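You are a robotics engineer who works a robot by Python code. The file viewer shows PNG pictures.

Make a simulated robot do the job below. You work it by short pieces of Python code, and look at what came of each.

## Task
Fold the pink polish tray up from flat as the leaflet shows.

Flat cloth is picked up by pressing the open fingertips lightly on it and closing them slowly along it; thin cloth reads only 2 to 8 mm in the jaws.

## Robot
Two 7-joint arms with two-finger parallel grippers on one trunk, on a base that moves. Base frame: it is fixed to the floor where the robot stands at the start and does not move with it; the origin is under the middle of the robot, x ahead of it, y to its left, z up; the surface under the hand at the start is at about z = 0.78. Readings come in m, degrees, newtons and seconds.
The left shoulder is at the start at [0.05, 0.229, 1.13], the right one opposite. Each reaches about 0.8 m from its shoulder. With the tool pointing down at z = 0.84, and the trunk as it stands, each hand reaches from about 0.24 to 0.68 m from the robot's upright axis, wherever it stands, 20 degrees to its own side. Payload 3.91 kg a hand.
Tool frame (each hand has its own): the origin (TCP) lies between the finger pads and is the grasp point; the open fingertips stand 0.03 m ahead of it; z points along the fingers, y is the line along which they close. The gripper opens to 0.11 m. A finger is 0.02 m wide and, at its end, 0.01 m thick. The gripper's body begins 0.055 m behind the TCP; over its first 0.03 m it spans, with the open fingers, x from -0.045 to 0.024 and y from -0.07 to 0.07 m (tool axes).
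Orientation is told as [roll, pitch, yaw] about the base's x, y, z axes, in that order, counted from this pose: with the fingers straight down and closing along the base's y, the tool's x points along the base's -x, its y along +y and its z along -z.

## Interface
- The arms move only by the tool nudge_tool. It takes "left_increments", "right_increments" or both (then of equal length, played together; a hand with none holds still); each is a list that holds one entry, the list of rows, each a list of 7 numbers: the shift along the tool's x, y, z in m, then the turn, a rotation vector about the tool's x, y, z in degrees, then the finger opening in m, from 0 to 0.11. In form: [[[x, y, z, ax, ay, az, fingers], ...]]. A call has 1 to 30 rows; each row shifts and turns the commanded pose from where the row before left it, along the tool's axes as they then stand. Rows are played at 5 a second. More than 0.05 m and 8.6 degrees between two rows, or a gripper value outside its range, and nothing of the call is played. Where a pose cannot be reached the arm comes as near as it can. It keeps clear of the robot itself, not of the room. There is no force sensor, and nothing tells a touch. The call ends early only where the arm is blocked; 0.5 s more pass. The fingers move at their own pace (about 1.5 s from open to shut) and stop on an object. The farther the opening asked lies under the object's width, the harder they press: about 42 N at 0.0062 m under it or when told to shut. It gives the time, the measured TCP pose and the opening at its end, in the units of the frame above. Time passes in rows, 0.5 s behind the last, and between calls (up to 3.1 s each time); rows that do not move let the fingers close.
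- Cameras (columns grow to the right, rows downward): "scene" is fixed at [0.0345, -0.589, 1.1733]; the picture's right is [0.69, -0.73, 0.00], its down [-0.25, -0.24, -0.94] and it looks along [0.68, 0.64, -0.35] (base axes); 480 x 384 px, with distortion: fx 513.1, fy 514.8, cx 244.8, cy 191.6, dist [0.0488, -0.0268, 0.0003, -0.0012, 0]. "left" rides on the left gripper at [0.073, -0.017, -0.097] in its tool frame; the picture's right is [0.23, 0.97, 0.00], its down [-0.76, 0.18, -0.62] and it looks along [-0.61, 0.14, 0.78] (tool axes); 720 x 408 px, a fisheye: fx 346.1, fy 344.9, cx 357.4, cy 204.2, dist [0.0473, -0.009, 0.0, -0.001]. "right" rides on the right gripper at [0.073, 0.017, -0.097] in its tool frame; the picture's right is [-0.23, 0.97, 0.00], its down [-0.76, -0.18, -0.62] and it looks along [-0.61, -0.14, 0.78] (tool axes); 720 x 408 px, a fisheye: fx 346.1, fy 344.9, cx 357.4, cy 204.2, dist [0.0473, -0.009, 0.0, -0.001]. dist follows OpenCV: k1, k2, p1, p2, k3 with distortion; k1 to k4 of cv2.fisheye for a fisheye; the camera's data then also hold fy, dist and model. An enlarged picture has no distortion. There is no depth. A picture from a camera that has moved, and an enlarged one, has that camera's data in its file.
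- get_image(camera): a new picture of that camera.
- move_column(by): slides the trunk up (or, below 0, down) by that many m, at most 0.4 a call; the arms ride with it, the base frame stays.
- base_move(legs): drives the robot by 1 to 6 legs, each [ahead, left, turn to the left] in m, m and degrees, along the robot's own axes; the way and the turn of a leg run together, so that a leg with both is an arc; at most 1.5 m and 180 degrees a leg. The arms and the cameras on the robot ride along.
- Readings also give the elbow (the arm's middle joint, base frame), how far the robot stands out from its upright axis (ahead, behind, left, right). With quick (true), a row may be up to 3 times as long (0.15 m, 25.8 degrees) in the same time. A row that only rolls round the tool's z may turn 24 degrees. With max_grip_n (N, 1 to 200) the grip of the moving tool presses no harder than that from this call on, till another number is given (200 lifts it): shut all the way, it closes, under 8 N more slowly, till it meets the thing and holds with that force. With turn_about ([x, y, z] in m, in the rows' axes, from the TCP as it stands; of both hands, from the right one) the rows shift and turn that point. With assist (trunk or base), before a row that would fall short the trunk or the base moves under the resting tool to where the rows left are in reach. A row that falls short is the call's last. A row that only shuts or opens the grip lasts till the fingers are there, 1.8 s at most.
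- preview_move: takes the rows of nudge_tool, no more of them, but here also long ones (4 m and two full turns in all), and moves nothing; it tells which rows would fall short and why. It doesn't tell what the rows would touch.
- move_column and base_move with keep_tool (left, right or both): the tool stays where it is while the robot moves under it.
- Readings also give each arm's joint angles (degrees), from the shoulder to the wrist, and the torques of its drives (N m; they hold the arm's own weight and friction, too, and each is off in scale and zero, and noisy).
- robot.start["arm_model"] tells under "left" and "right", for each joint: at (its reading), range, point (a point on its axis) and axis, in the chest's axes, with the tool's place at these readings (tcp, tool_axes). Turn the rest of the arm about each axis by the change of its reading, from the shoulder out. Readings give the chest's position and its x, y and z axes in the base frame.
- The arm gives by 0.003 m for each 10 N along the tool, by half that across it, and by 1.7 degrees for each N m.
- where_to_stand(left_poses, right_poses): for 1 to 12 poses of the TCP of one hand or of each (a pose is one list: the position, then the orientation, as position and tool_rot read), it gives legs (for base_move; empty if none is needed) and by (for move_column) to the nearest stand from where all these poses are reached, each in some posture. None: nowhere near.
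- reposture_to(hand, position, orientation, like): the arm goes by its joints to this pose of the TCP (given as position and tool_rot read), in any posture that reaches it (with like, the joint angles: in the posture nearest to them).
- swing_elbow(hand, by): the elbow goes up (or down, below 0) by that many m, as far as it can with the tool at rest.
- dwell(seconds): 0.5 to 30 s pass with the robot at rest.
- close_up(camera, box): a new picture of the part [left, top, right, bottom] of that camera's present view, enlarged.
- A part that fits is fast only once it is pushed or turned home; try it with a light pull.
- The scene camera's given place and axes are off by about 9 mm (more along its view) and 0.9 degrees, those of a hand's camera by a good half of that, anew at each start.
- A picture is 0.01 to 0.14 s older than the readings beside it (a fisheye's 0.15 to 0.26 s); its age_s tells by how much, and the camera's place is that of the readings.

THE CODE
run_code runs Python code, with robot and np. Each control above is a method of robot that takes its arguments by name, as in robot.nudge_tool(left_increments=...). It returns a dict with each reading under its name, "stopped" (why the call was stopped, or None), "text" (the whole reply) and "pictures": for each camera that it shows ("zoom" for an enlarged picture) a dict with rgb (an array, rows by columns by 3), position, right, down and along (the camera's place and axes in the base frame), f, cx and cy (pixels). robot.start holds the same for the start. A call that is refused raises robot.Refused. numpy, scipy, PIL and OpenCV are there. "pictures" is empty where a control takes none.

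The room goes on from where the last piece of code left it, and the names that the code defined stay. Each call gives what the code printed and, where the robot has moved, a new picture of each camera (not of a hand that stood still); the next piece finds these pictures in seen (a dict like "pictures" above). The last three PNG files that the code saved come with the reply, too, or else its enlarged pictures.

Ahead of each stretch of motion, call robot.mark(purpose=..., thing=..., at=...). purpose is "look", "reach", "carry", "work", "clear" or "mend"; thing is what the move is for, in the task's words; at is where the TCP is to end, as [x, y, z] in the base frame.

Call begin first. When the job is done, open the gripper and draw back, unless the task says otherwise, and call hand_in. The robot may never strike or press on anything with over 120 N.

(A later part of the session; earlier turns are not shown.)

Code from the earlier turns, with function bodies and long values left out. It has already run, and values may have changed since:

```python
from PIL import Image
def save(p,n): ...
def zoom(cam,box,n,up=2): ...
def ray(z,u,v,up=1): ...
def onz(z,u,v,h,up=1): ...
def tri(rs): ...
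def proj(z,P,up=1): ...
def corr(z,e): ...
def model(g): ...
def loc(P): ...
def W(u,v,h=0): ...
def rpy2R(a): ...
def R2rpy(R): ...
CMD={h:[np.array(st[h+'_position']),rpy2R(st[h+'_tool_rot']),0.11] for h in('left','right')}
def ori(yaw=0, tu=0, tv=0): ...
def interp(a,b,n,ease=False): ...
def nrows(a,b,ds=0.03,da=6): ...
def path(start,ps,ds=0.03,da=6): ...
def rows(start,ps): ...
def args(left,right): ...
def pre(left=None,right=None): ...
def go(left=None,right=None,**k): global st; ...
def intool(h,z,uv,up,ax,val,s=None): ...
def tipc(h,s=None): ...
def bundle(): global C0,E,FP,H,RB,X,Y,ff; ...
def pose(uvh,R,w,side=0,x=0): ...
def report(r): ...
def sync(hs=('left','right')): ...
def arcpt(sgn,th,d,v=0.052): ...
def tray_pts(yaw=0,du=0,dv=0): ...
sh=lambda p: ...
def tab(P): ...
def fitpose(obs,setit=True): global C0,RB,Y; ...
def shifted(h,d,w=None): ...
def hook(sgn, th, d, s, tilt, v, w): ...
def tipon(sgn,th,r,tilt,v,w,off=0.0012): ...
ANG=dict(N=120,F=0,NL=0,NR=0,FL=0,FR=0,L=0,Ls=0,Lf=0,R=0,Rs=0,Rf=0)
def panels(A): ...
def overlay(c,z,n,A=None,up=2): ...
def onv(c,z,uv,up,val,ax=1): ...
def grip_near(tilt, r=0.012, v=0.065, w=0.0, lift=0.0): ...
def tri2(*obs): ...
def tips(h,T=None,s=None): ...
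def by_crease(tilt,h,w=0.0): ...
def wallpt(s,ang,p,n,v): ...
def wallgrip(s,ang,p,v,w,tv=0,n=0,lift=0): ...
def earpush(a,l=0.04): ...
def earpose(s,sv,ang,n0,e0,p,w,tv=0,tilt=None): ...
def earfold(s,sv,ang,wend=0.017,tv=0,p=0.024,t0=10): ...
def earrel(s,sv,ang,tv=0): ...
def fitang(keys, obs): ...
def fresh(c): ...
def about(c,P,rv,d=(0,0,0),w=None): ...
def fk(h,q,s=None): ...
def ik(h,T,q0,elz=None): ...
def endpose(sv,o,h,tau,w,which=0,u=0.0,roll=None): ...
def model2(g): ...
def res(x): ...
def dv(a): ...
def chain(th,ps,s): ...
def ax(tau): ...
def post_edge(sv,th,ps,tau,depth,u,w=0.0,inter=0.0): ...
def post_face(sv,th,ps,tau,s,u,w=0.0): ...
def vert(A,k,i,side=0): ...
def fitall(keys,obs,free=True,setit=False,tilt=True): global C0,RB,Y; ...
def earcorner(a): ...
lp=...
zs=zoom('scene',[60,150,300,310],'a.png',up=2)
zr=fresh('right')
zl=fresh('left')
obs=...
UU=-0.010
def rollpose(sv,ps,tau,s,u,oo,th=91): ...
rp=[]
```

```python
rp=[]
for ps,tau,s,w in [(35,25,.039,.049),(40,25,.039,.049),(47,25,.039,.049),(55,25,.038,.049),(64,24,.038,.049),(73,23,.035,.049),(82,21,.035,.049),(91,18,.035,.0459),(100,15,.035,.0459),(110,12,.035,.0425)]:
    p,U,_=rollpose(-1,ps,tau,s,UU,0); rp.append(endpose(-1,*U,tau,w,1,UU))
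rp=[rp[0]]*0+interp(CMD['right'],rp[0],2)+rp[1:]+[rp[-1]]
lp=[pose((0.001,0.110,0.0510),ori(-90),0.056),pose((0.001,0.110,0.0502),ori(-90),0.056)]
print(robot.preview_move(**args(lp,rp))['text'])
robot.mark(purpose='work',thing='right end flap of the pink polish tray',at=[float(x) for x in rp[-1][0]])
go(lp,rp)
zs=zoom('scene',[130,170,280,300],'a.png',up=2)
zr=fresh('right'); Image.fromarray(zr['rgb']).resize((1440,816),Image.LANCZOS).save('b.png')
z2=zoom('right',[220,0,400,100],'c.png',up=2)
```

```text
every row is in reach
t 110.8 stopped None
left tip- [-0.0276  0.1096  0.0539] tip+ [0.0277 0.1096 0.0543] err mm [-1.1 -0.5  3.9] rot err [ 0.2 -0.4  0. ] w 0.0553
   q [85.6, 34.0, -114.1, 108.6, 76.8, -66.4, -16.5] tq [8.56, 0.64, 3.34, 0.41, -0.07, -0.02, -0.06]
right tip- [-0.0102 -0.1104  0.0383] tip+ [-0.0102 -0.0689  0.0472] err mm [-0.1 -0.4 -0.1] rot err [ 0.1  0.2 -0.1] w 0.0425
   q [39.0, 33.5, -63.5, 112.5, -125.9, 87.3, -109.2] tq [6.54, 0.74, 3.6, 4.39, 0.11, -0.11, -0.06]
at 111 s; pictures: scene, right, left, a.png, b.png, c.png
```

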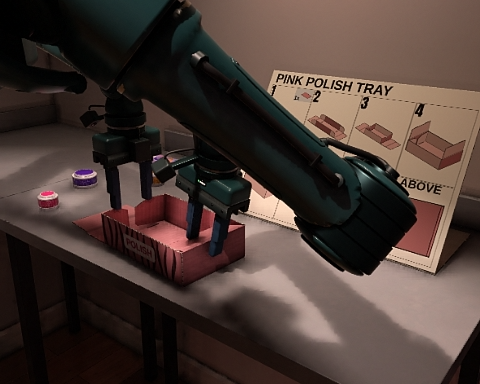

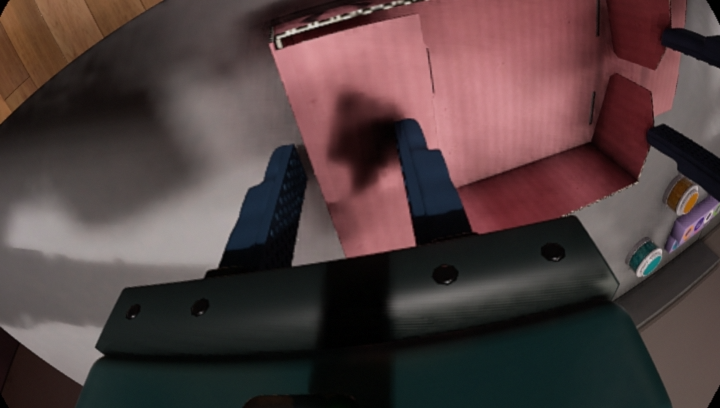

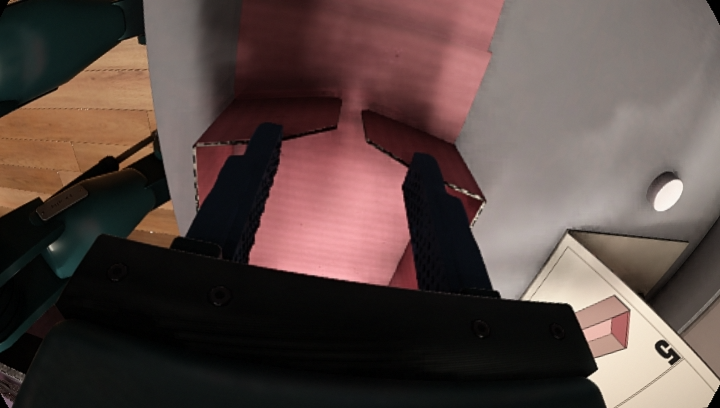

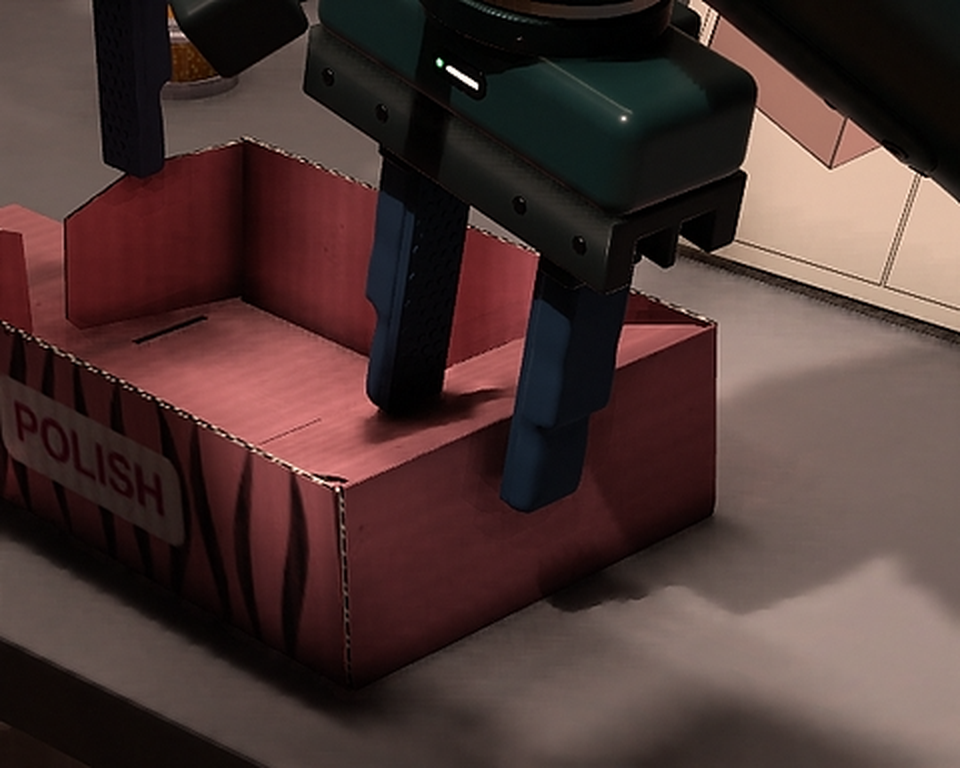

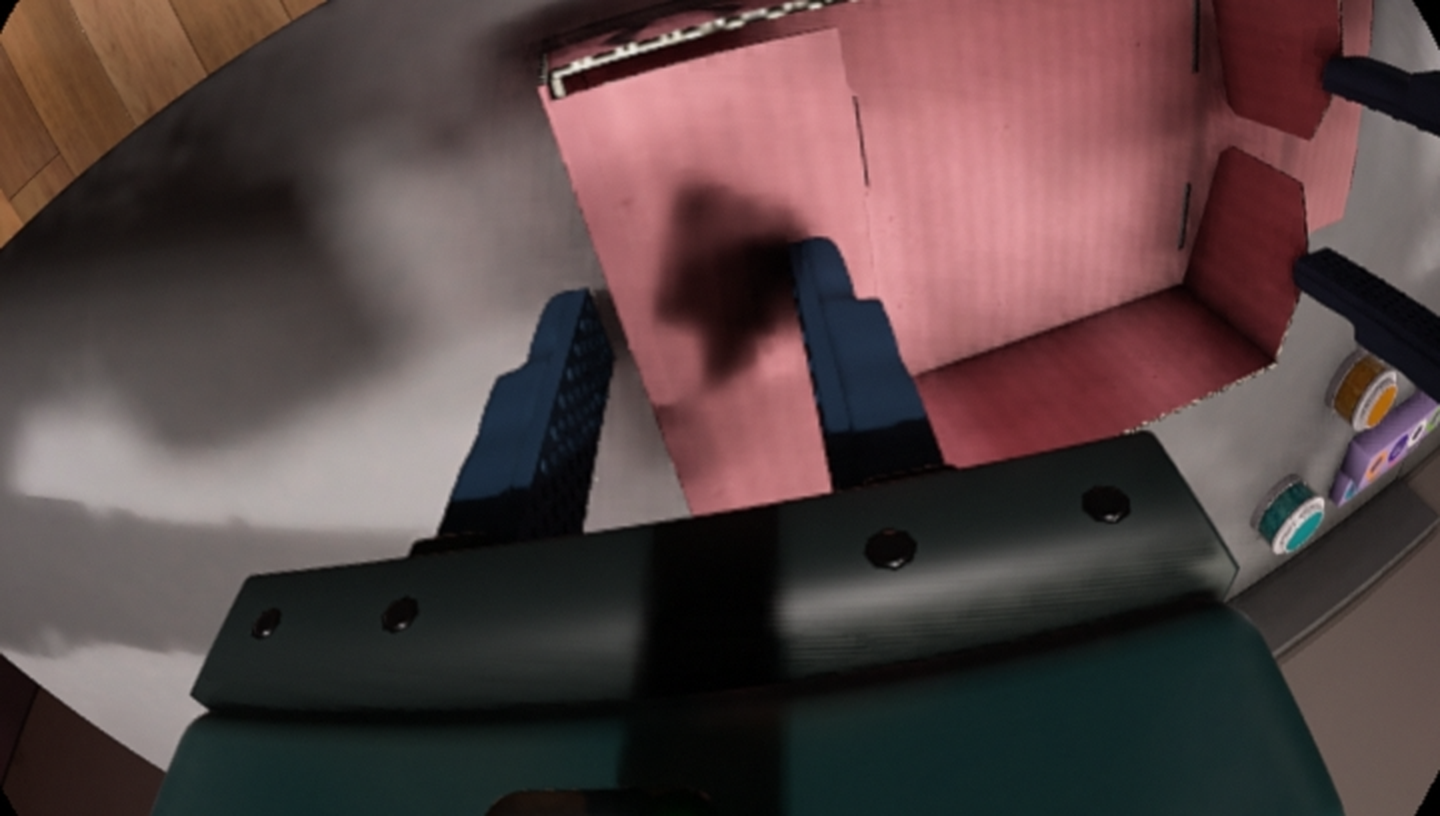

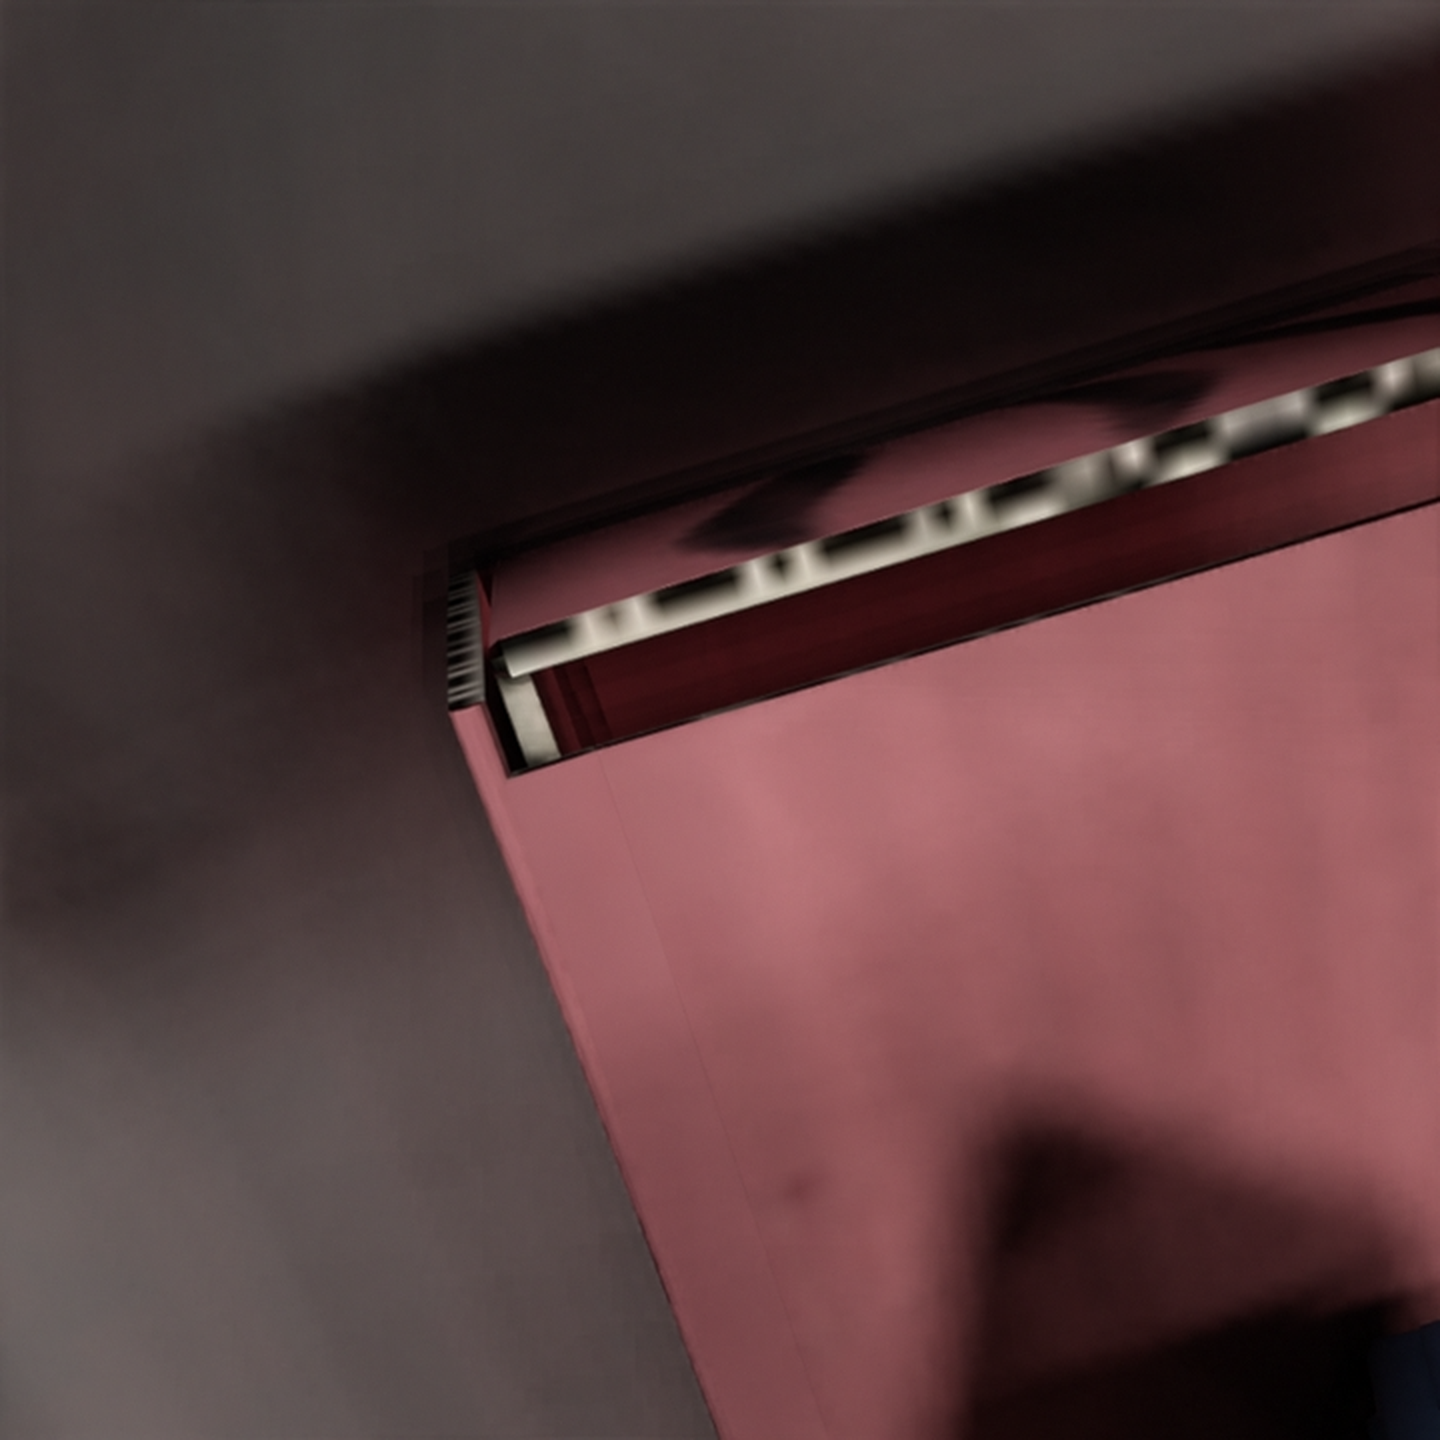

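```python
def finroll(sv,u,ws,off=0.0):
    out=[]
    for w,tau,oo in ws:
        oi=oo-w*np.cos(np.radians(tau)); d=-oi-0.0048
        r=0.0352; hh=0.0560-np.sqrt(max(r*r-d*d,0))
        hh=min(hh,0.045)
        out.append(endpose(sv,oi+off,hh,tau,w,1,u)); print(round(w,4),tau,round(oi,4),round(hh,4))
    return out
ws=[(0.0392,9,0.0030),(0.0360,6,0.0022),(0.0325,3,0.0018),(0.0288,1,0.0015),(0.0250,0,0.0013),(0.0212,0,0.0012),(0.0175,0,0.0012),(0.0140,0,0.0012),(0.0107,0,0.0011),(0.0075,0,0.0010)]
rp=finroll(-1,UU,ws,off=-0.0003)
rp+=[endpose(-1,-0.0024,0.0200,0,0.0038,0,UU)]*3
print(robot.preview_move(**args(None,rp))['text'])
robot.mark(purpose='work',thing='right end flap of the pink polish tray',at=[float(x) for x in rp[-1][0]])
go(None,rp)
zs=zoom('scene',[130,170,280,300],'a.png',up=2)
zr=fresh('right'); Image.fromarray(zr['rgb']).resize((1440,816),Image.LANCZOS).save('b.png')
z2=zoom('right',[270,10,410,130],'c.png',up=2)
```

```text
0.0392 9 -0.0357 0.0392
0.036 6 -0.0336 0.0358
0.0325 3 -0.0307 0.0321
0.0288 1 -0.0273 0.0289
0.025 0 -0.0237 0.0263
0.0212 0 -0.02 0.0243
0.0175 0 -0.0163 0.0227
0.014 0 -0.0128 0.0217
0.0107 0 -0.0096 0.0211
0.0075 0 -0.0065 0.0208
every row is in reach
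t 113.5 stopped None
left tip- [-0.0276  0.1098  0.0538] tip+ [0.0277 0.1098 0.0542] err mm [-1.1 -0.2  3.8] rot err [ 0.1 -0.4  0. ] w 0.0553
   q [85.5, 34.1, -114.1, 108.5, 76.8, -66.3, -16.7] tq [8.63, -0.05, 3.28, 0.46, 0.11, -0.06, -0.01]
right tip- [-0.0094 -0.1054  0.0263] tip+ [-0.0094 -0.0933  0.0266] err mm [0.6 3.5 6.4] rot err [ 1.5  0.1 -0.1] w 0.0121
   q [42.1, 29.2, -69.1, 108.3, -129.9, 94.8, -106.2] tq [4.21, 2.53, 1.68, 0.36, -0.53, 0.65, -0.05]
at 114 s; pictures: scene, right, a.png, b.png, c.png
```

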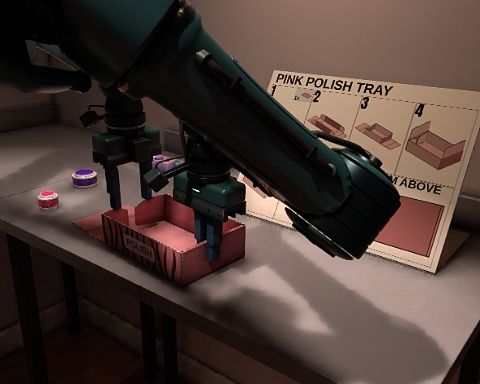

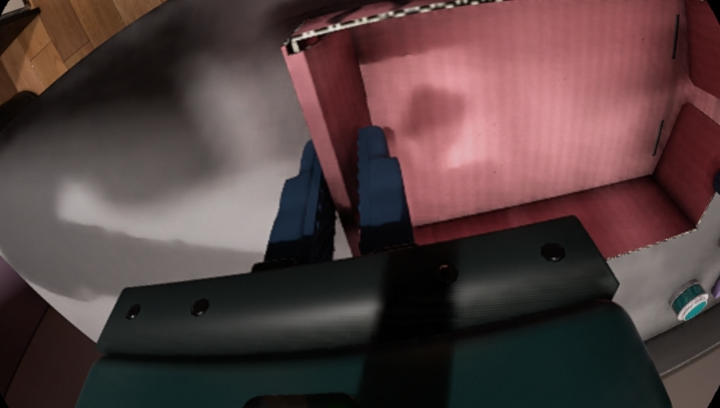

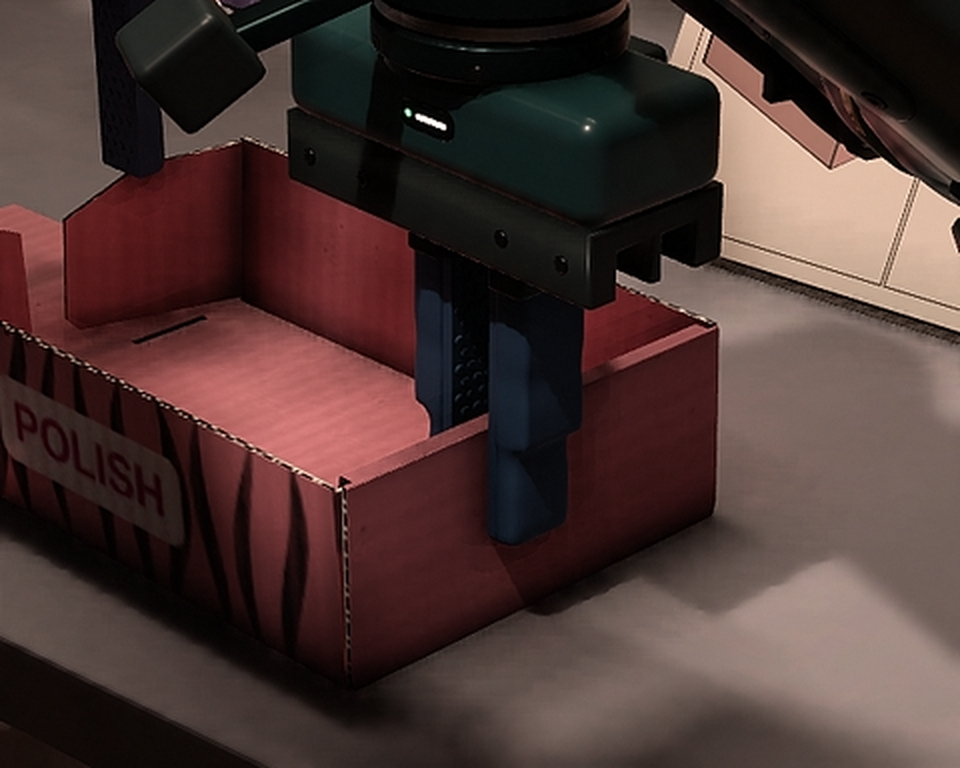

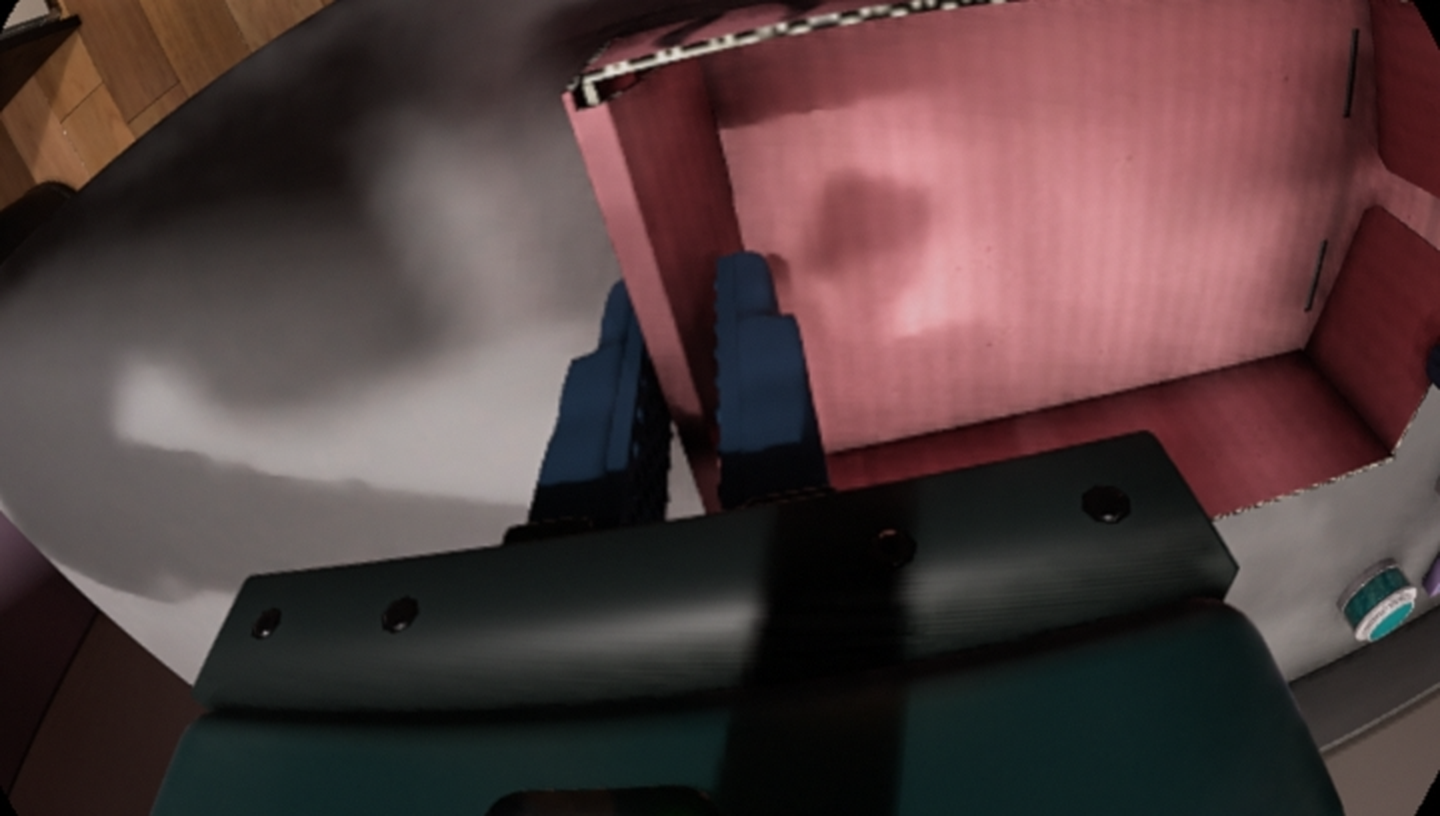

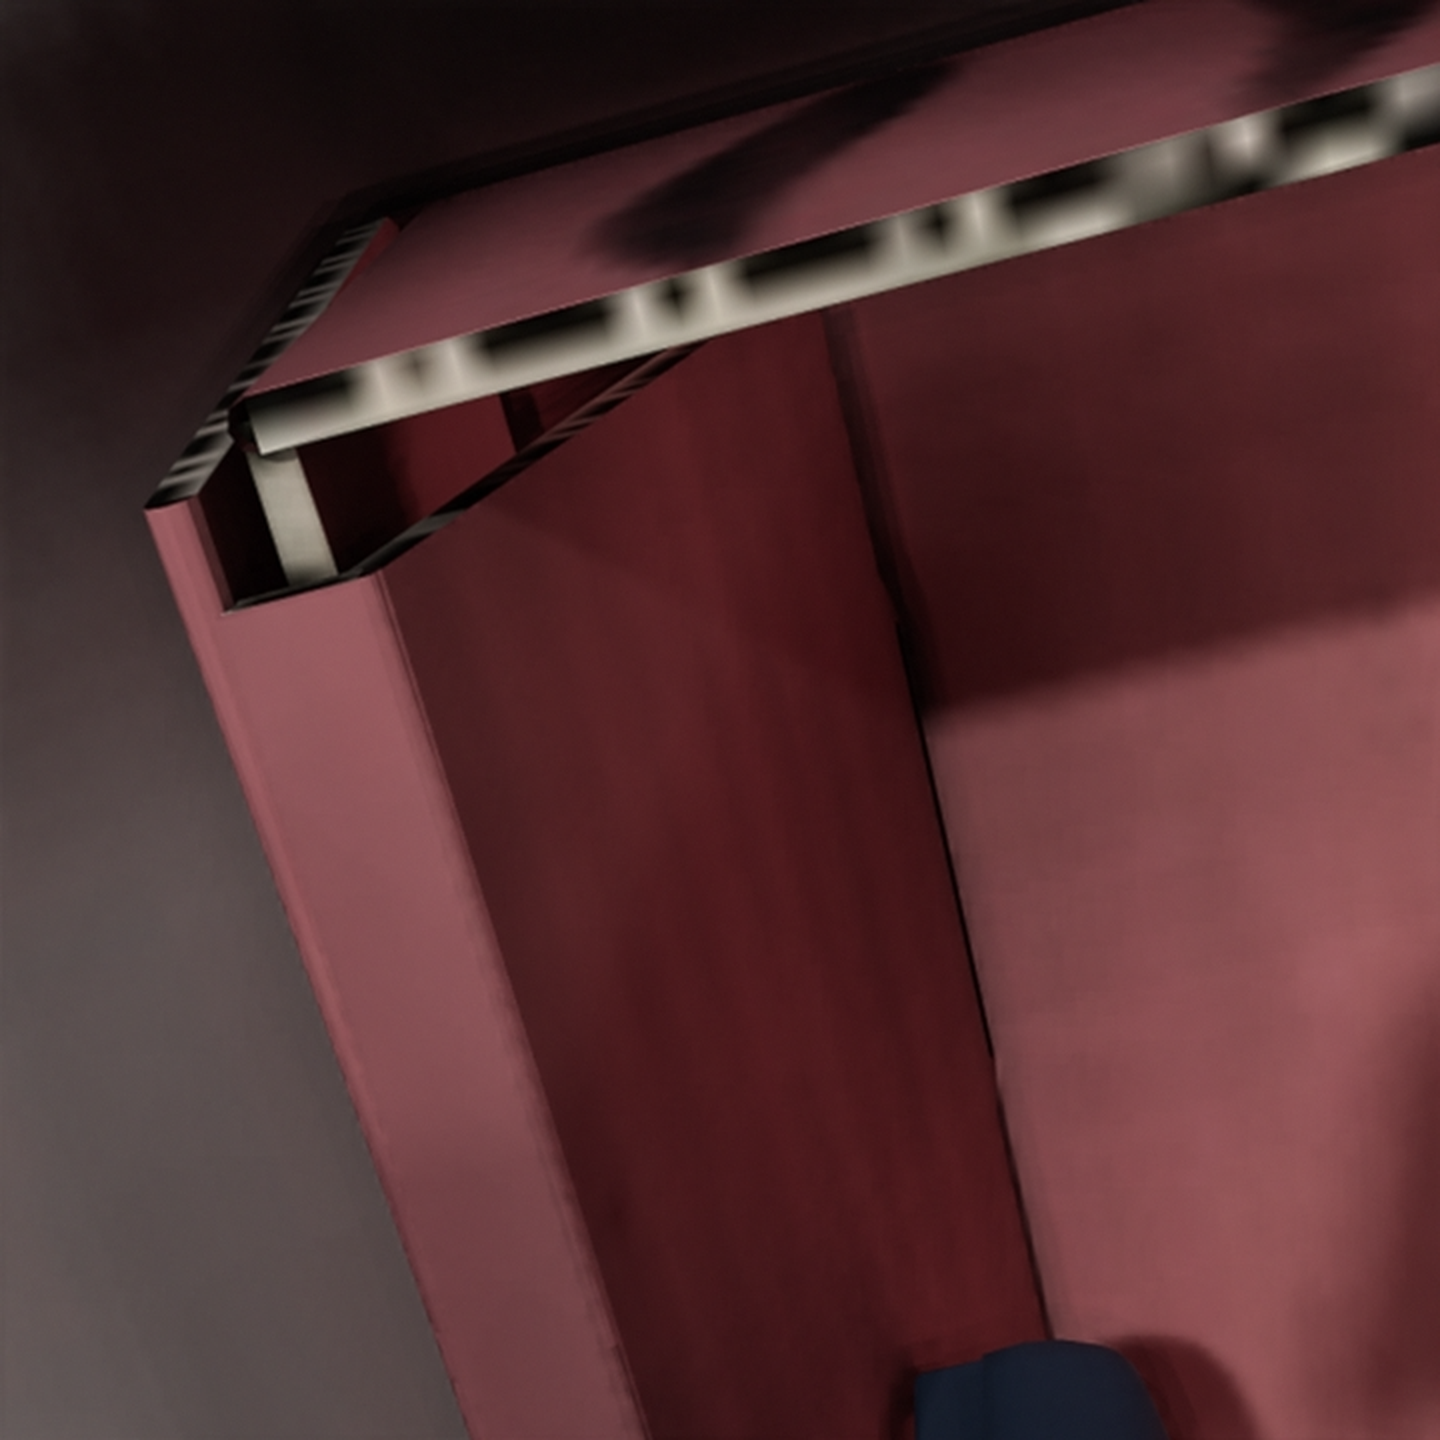

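```python
rp=[endpose(-1,-0.0040,0.0245,0,0.0,0,UU),endpose(-1,-0.0045,0.0275,0,0.0,0,UU),endpose(-1,-0.0035,0.0290,0,0.0,0,UU),endpose(-1,-0.0028,0.0290,0,0.0,0,UU)]
rp+=[rp[-1]]
robot.mark(purpose='work',thing='right end flap of the pink polish tray',at=[float(x) for x in rp[-1][0]])
go(None,rp,max_grip_n=40)
zs=zoom('scene',[130,170,280,300],'a.png',up=2)
zr=fresh('right'); Image.fromarray(zr['rgb']).resize((1440,816),Image.LANCZOS).save('b.png')
z2=zoom('right',[270,10,410,130],'c.png',up=2)
```

```text
t 115.1 stopped None
left tip- [-0.0277  0.1099  0.0537] tip+ [0.0276 0.11   0.0539] err mm [-1.2 -0.2  3.6] rot err [ 0.3 -0.3  0. ] w 0.0553
   q [85.5, 34.1, -114.2, 108.6, 76.8, -66.4, -16.6] tq [8.79, 0.08, 3.63, 0.2, -0.01, 0.21, -0.01]
right tip- [-0.0104 -0.1091  0.028 ] tip+ [-0.0104 -0.1034  0.028 ] err mm [-0.4 -2.9 -1. ] rot err [-0.2  0.1 -0.3] w 0.0057
   q [42.8, 29.0, -69.6, 108.6, -129.9, 96.7, -105.5] tq [7.58, -0.92, 3.93, 4.75, -0.11, -0.36, 0.01]
at 115 s; pictures: scene, right, a.png, b.png, c.png
```

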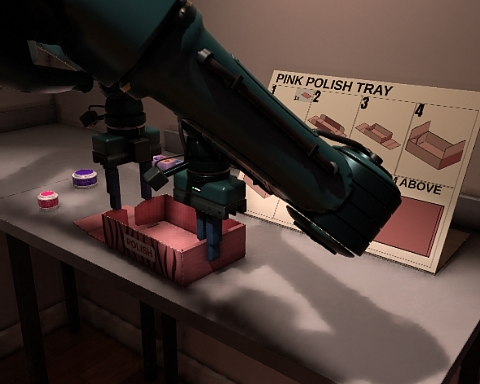

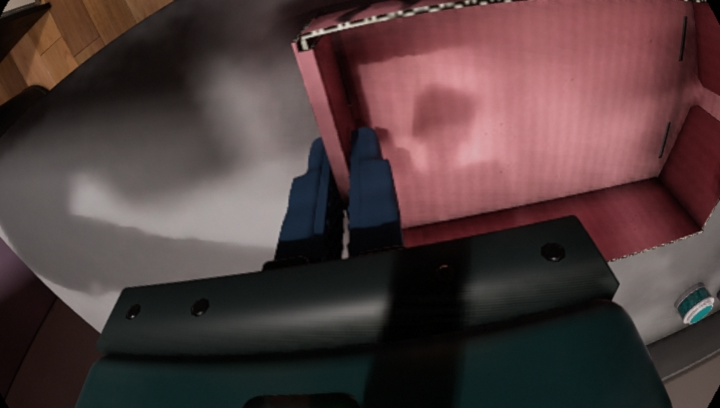

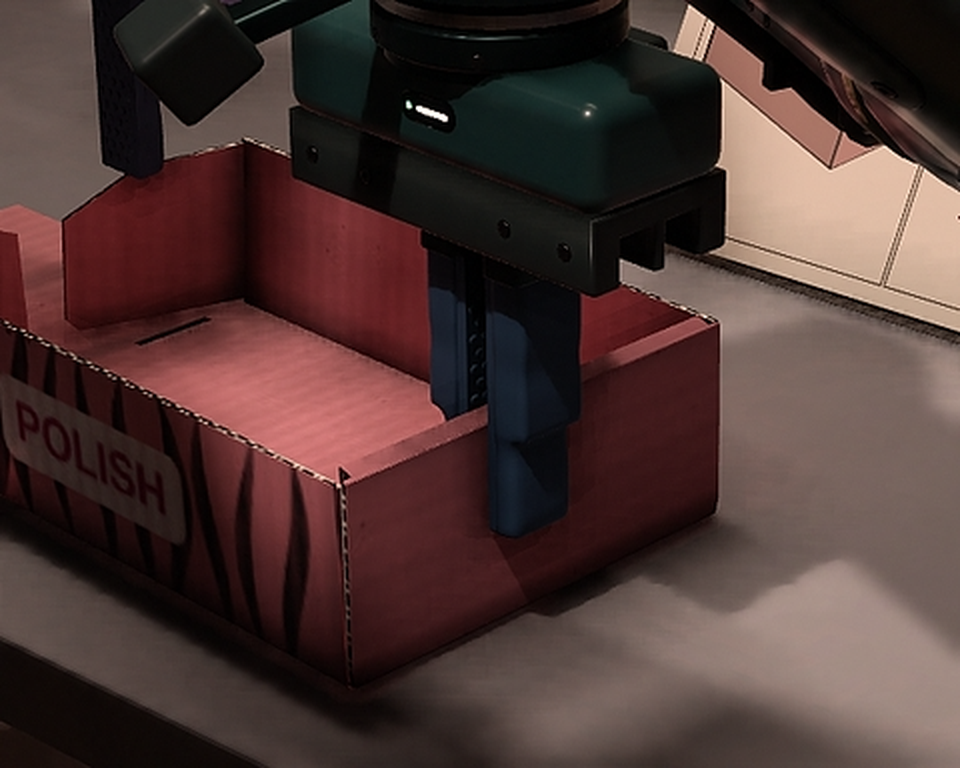

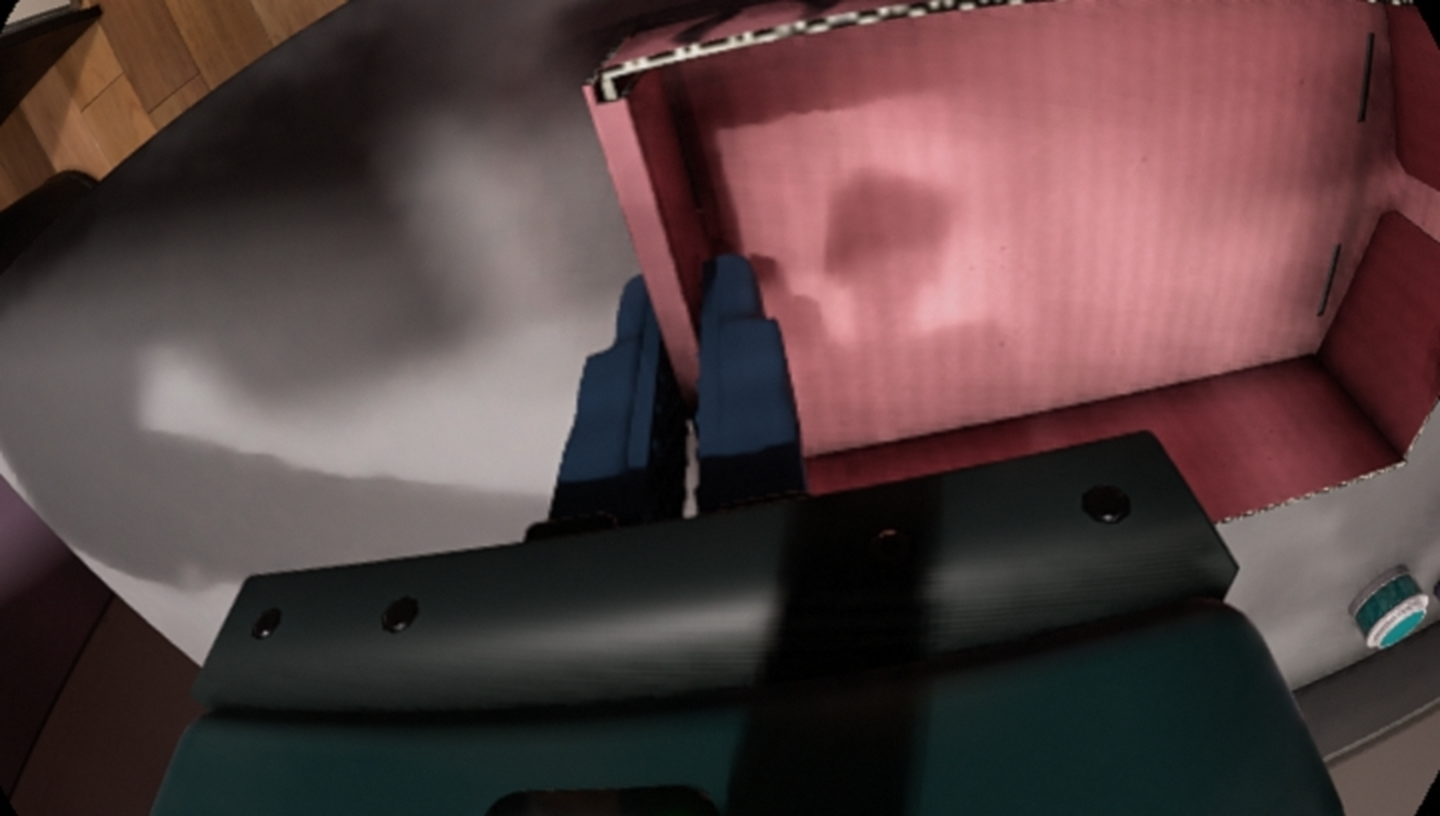

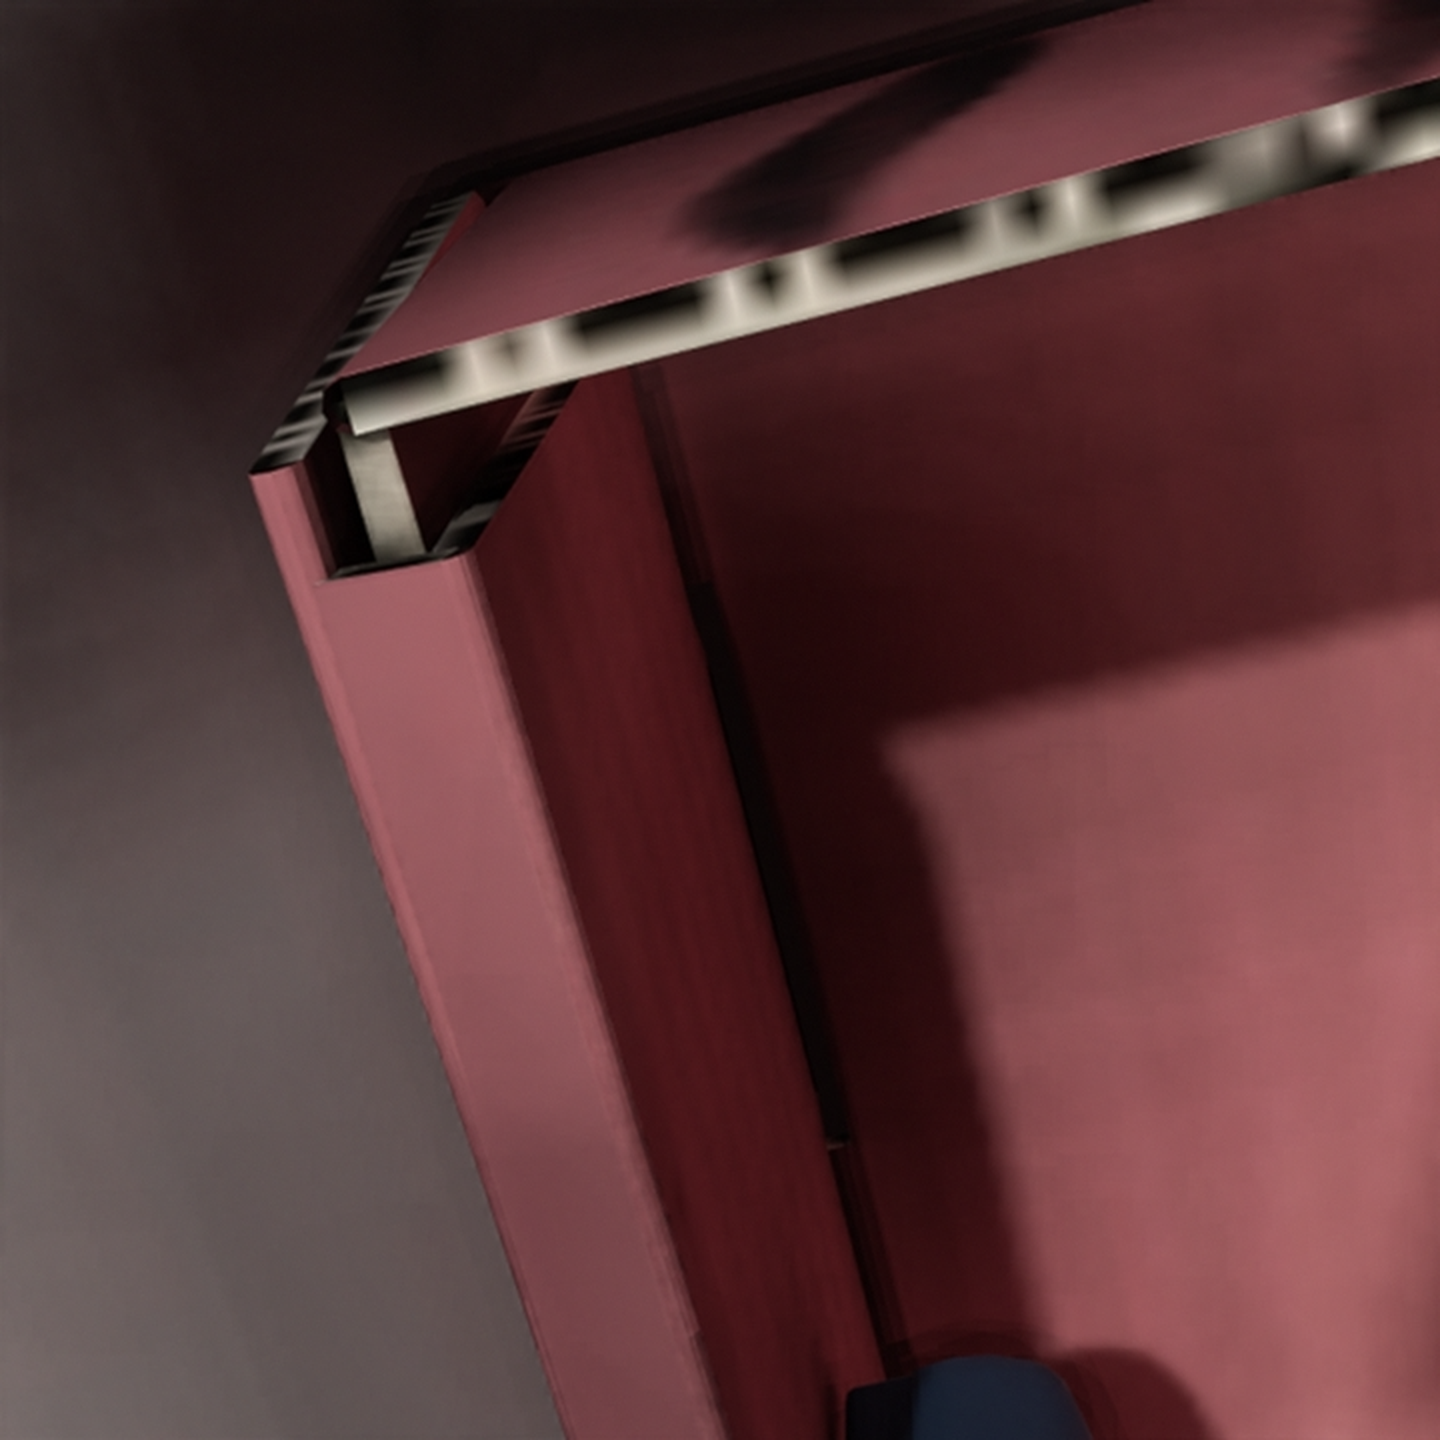

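```python
def bright(z,n,g=0.5,up=2):
    im=z['rgb'].astype(float)/255; im=(im/np.percentile(im,99.5)).clip(0,1)**g
    Image.fromarray((im*255).astype(np.uint8)).resize((im.shape[1]*up,im.shape[0]*up),Image.LANCZOS).save(n)
z2=robot.close_up(camera='right',box=[310,40,400,130])['pictures']['zoom']; bright(z2,'a.png',0.5)
z3=robot.close_up(camera='scene',box=[170,235,200,265])['pictures']['zoom']; bright(z3,'b.png',0.7,1)
z4=robot.close_up(camera='scene',box=[225,210,255,240])['pictures']['zoom']; bright(z4,'c.png',0.7,1)
```

```text
at 115 s; pictures: a.png, b.png, c.png
```

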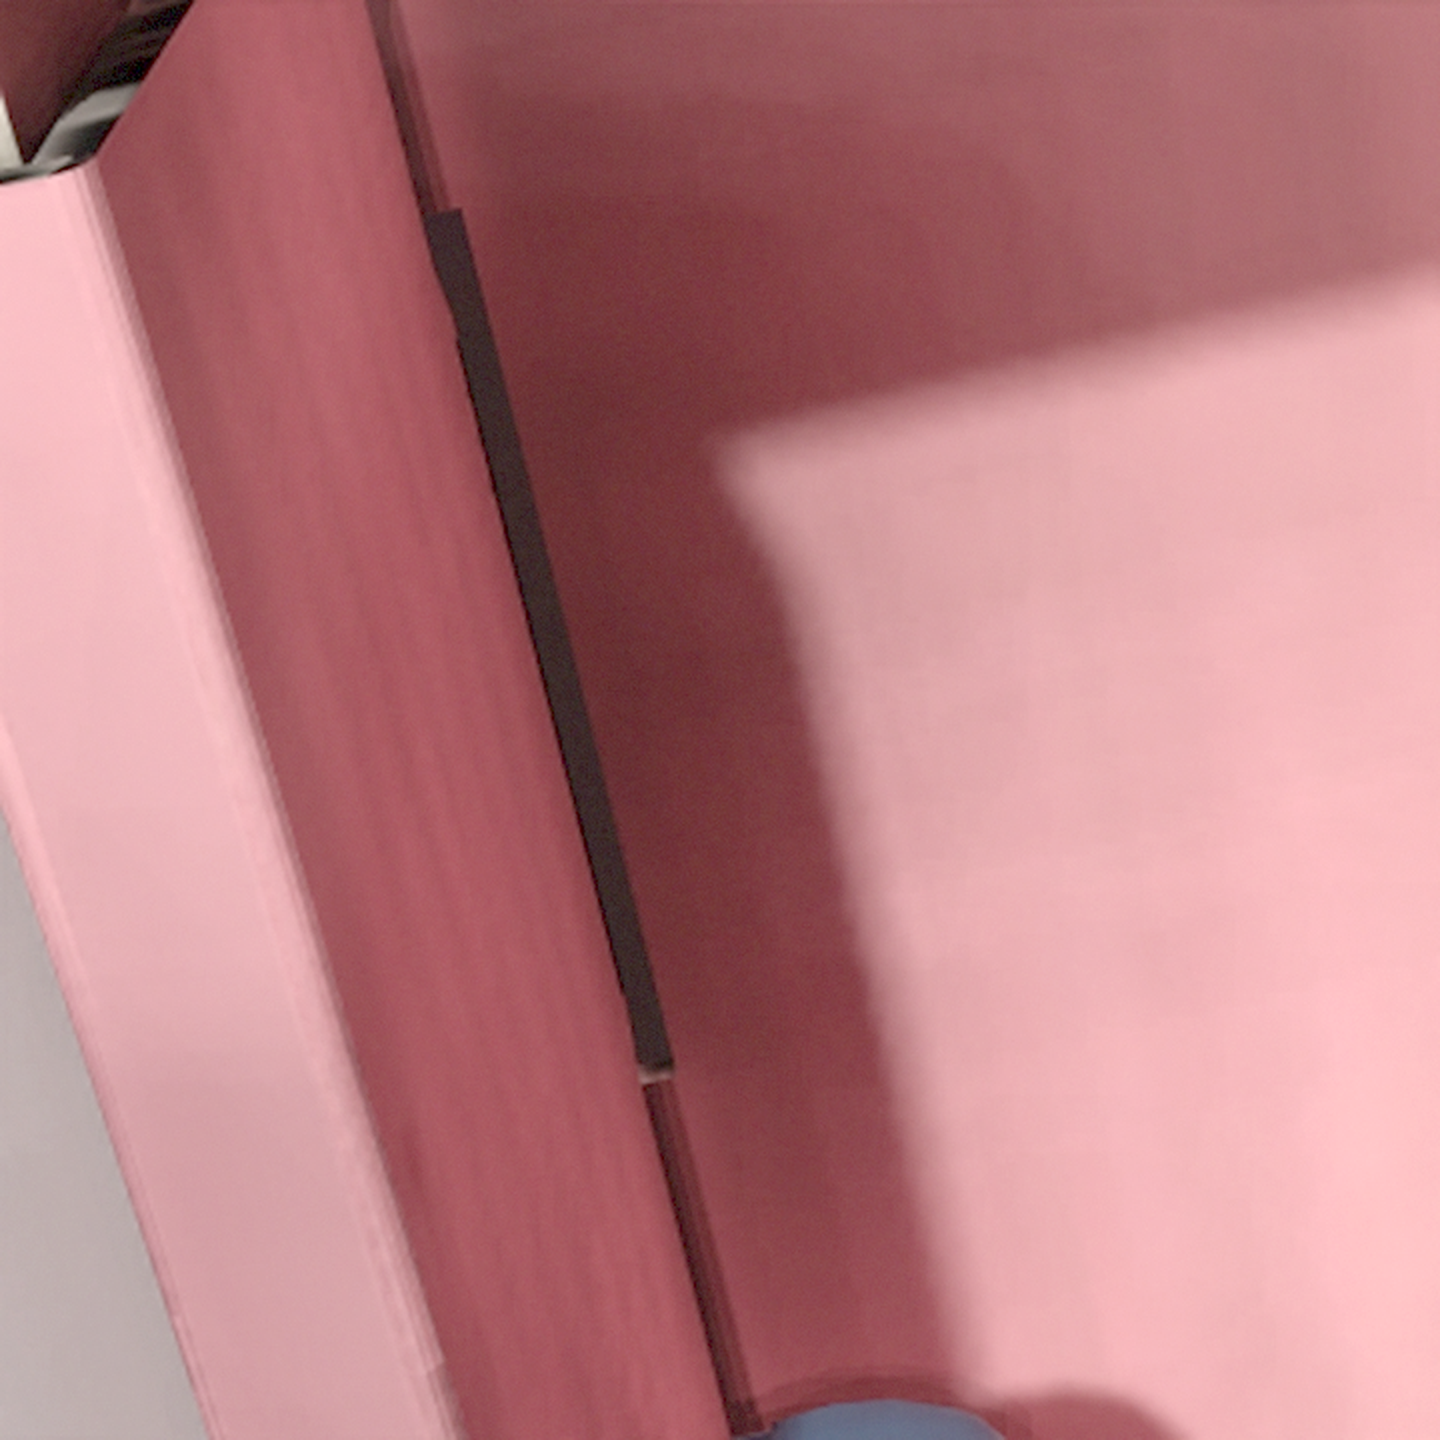

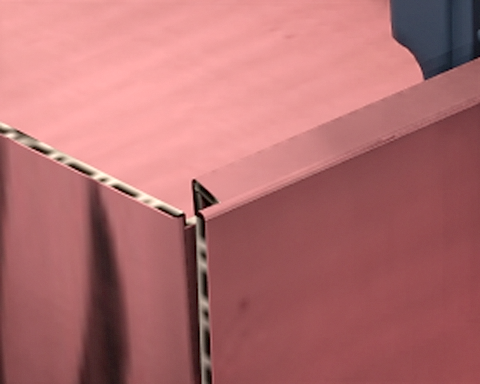

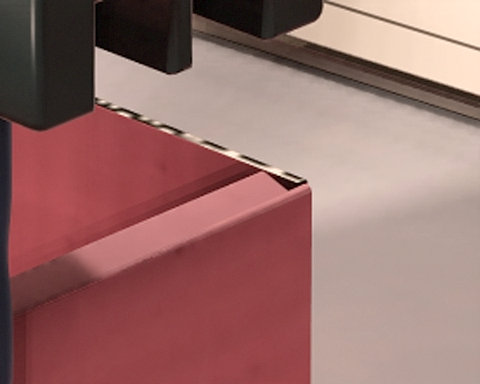

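```python
rp=[endpose(-1,-0.0018,0.0280,0,0.0,0,UU),endpose(-1,-0.0016,0.0260,0,0.0,0,UU),endpose(-1,-0.0015,0.0235,0,0.0,0,UU),endpose(-1,-0.0015,0.0210,0,0.0,0,UU),endpose(-1,-0.0015,0.0190,0,0.0,0,UU)]
rp+=[rp[-1]]
robot.mark(purpose='work',thing='right end tabs of the pink polish tray',at=[float(x) for x in rp[-1][0]])
go(None,rp,max_grip_n=8)
z2=robot.close_up(camera='right',box=[310,40,400,130])['pictures']['zoom']; bright(z2,'a.png',0.5)
z3=robot.close_up(camera='scene',box=[170,235,200,265])['pictures']['zoom']; bright(z3,'b.png',0.7,1)
z4=robot.close_up(camera='scene',box=[225,210,255,240])['pictures']['zoom']; bright(z4,'c.png',0.7,1)
```

```text
t 116.7 stopped None
left tip- [-0.0278  0.1098  0.0537] tip+ [0.0276 0.1098 0.0541] err mm [-1.3 -0.3  3.7] rot err [ 0.2 -0.4  0. ] w 0.0554
   q [85.3, 34.0, -114.3, 108.3, 76.7, -66.1, -16.7] tq [9.03, -0.1, 3.44, 0.74, 0.08, 0.0, -0.01]
right tip- [-0.0101 -0.1074  0.0254] tip+ [-0.0101 -0.101   0.0254] err mm [-0.1  0.3  6.4] rot err [0.1 0.  0. ] w 0.0064
   q [41.5, 28.7, -68.8, 107.8, -131.1, 96.3, -106.8] tq [3.78, 0.46, 2.32, 1.7, -0.27, -0.69, -0.25]
at 117 s; pictures: scene, right, a.png, b.png, c.png
```

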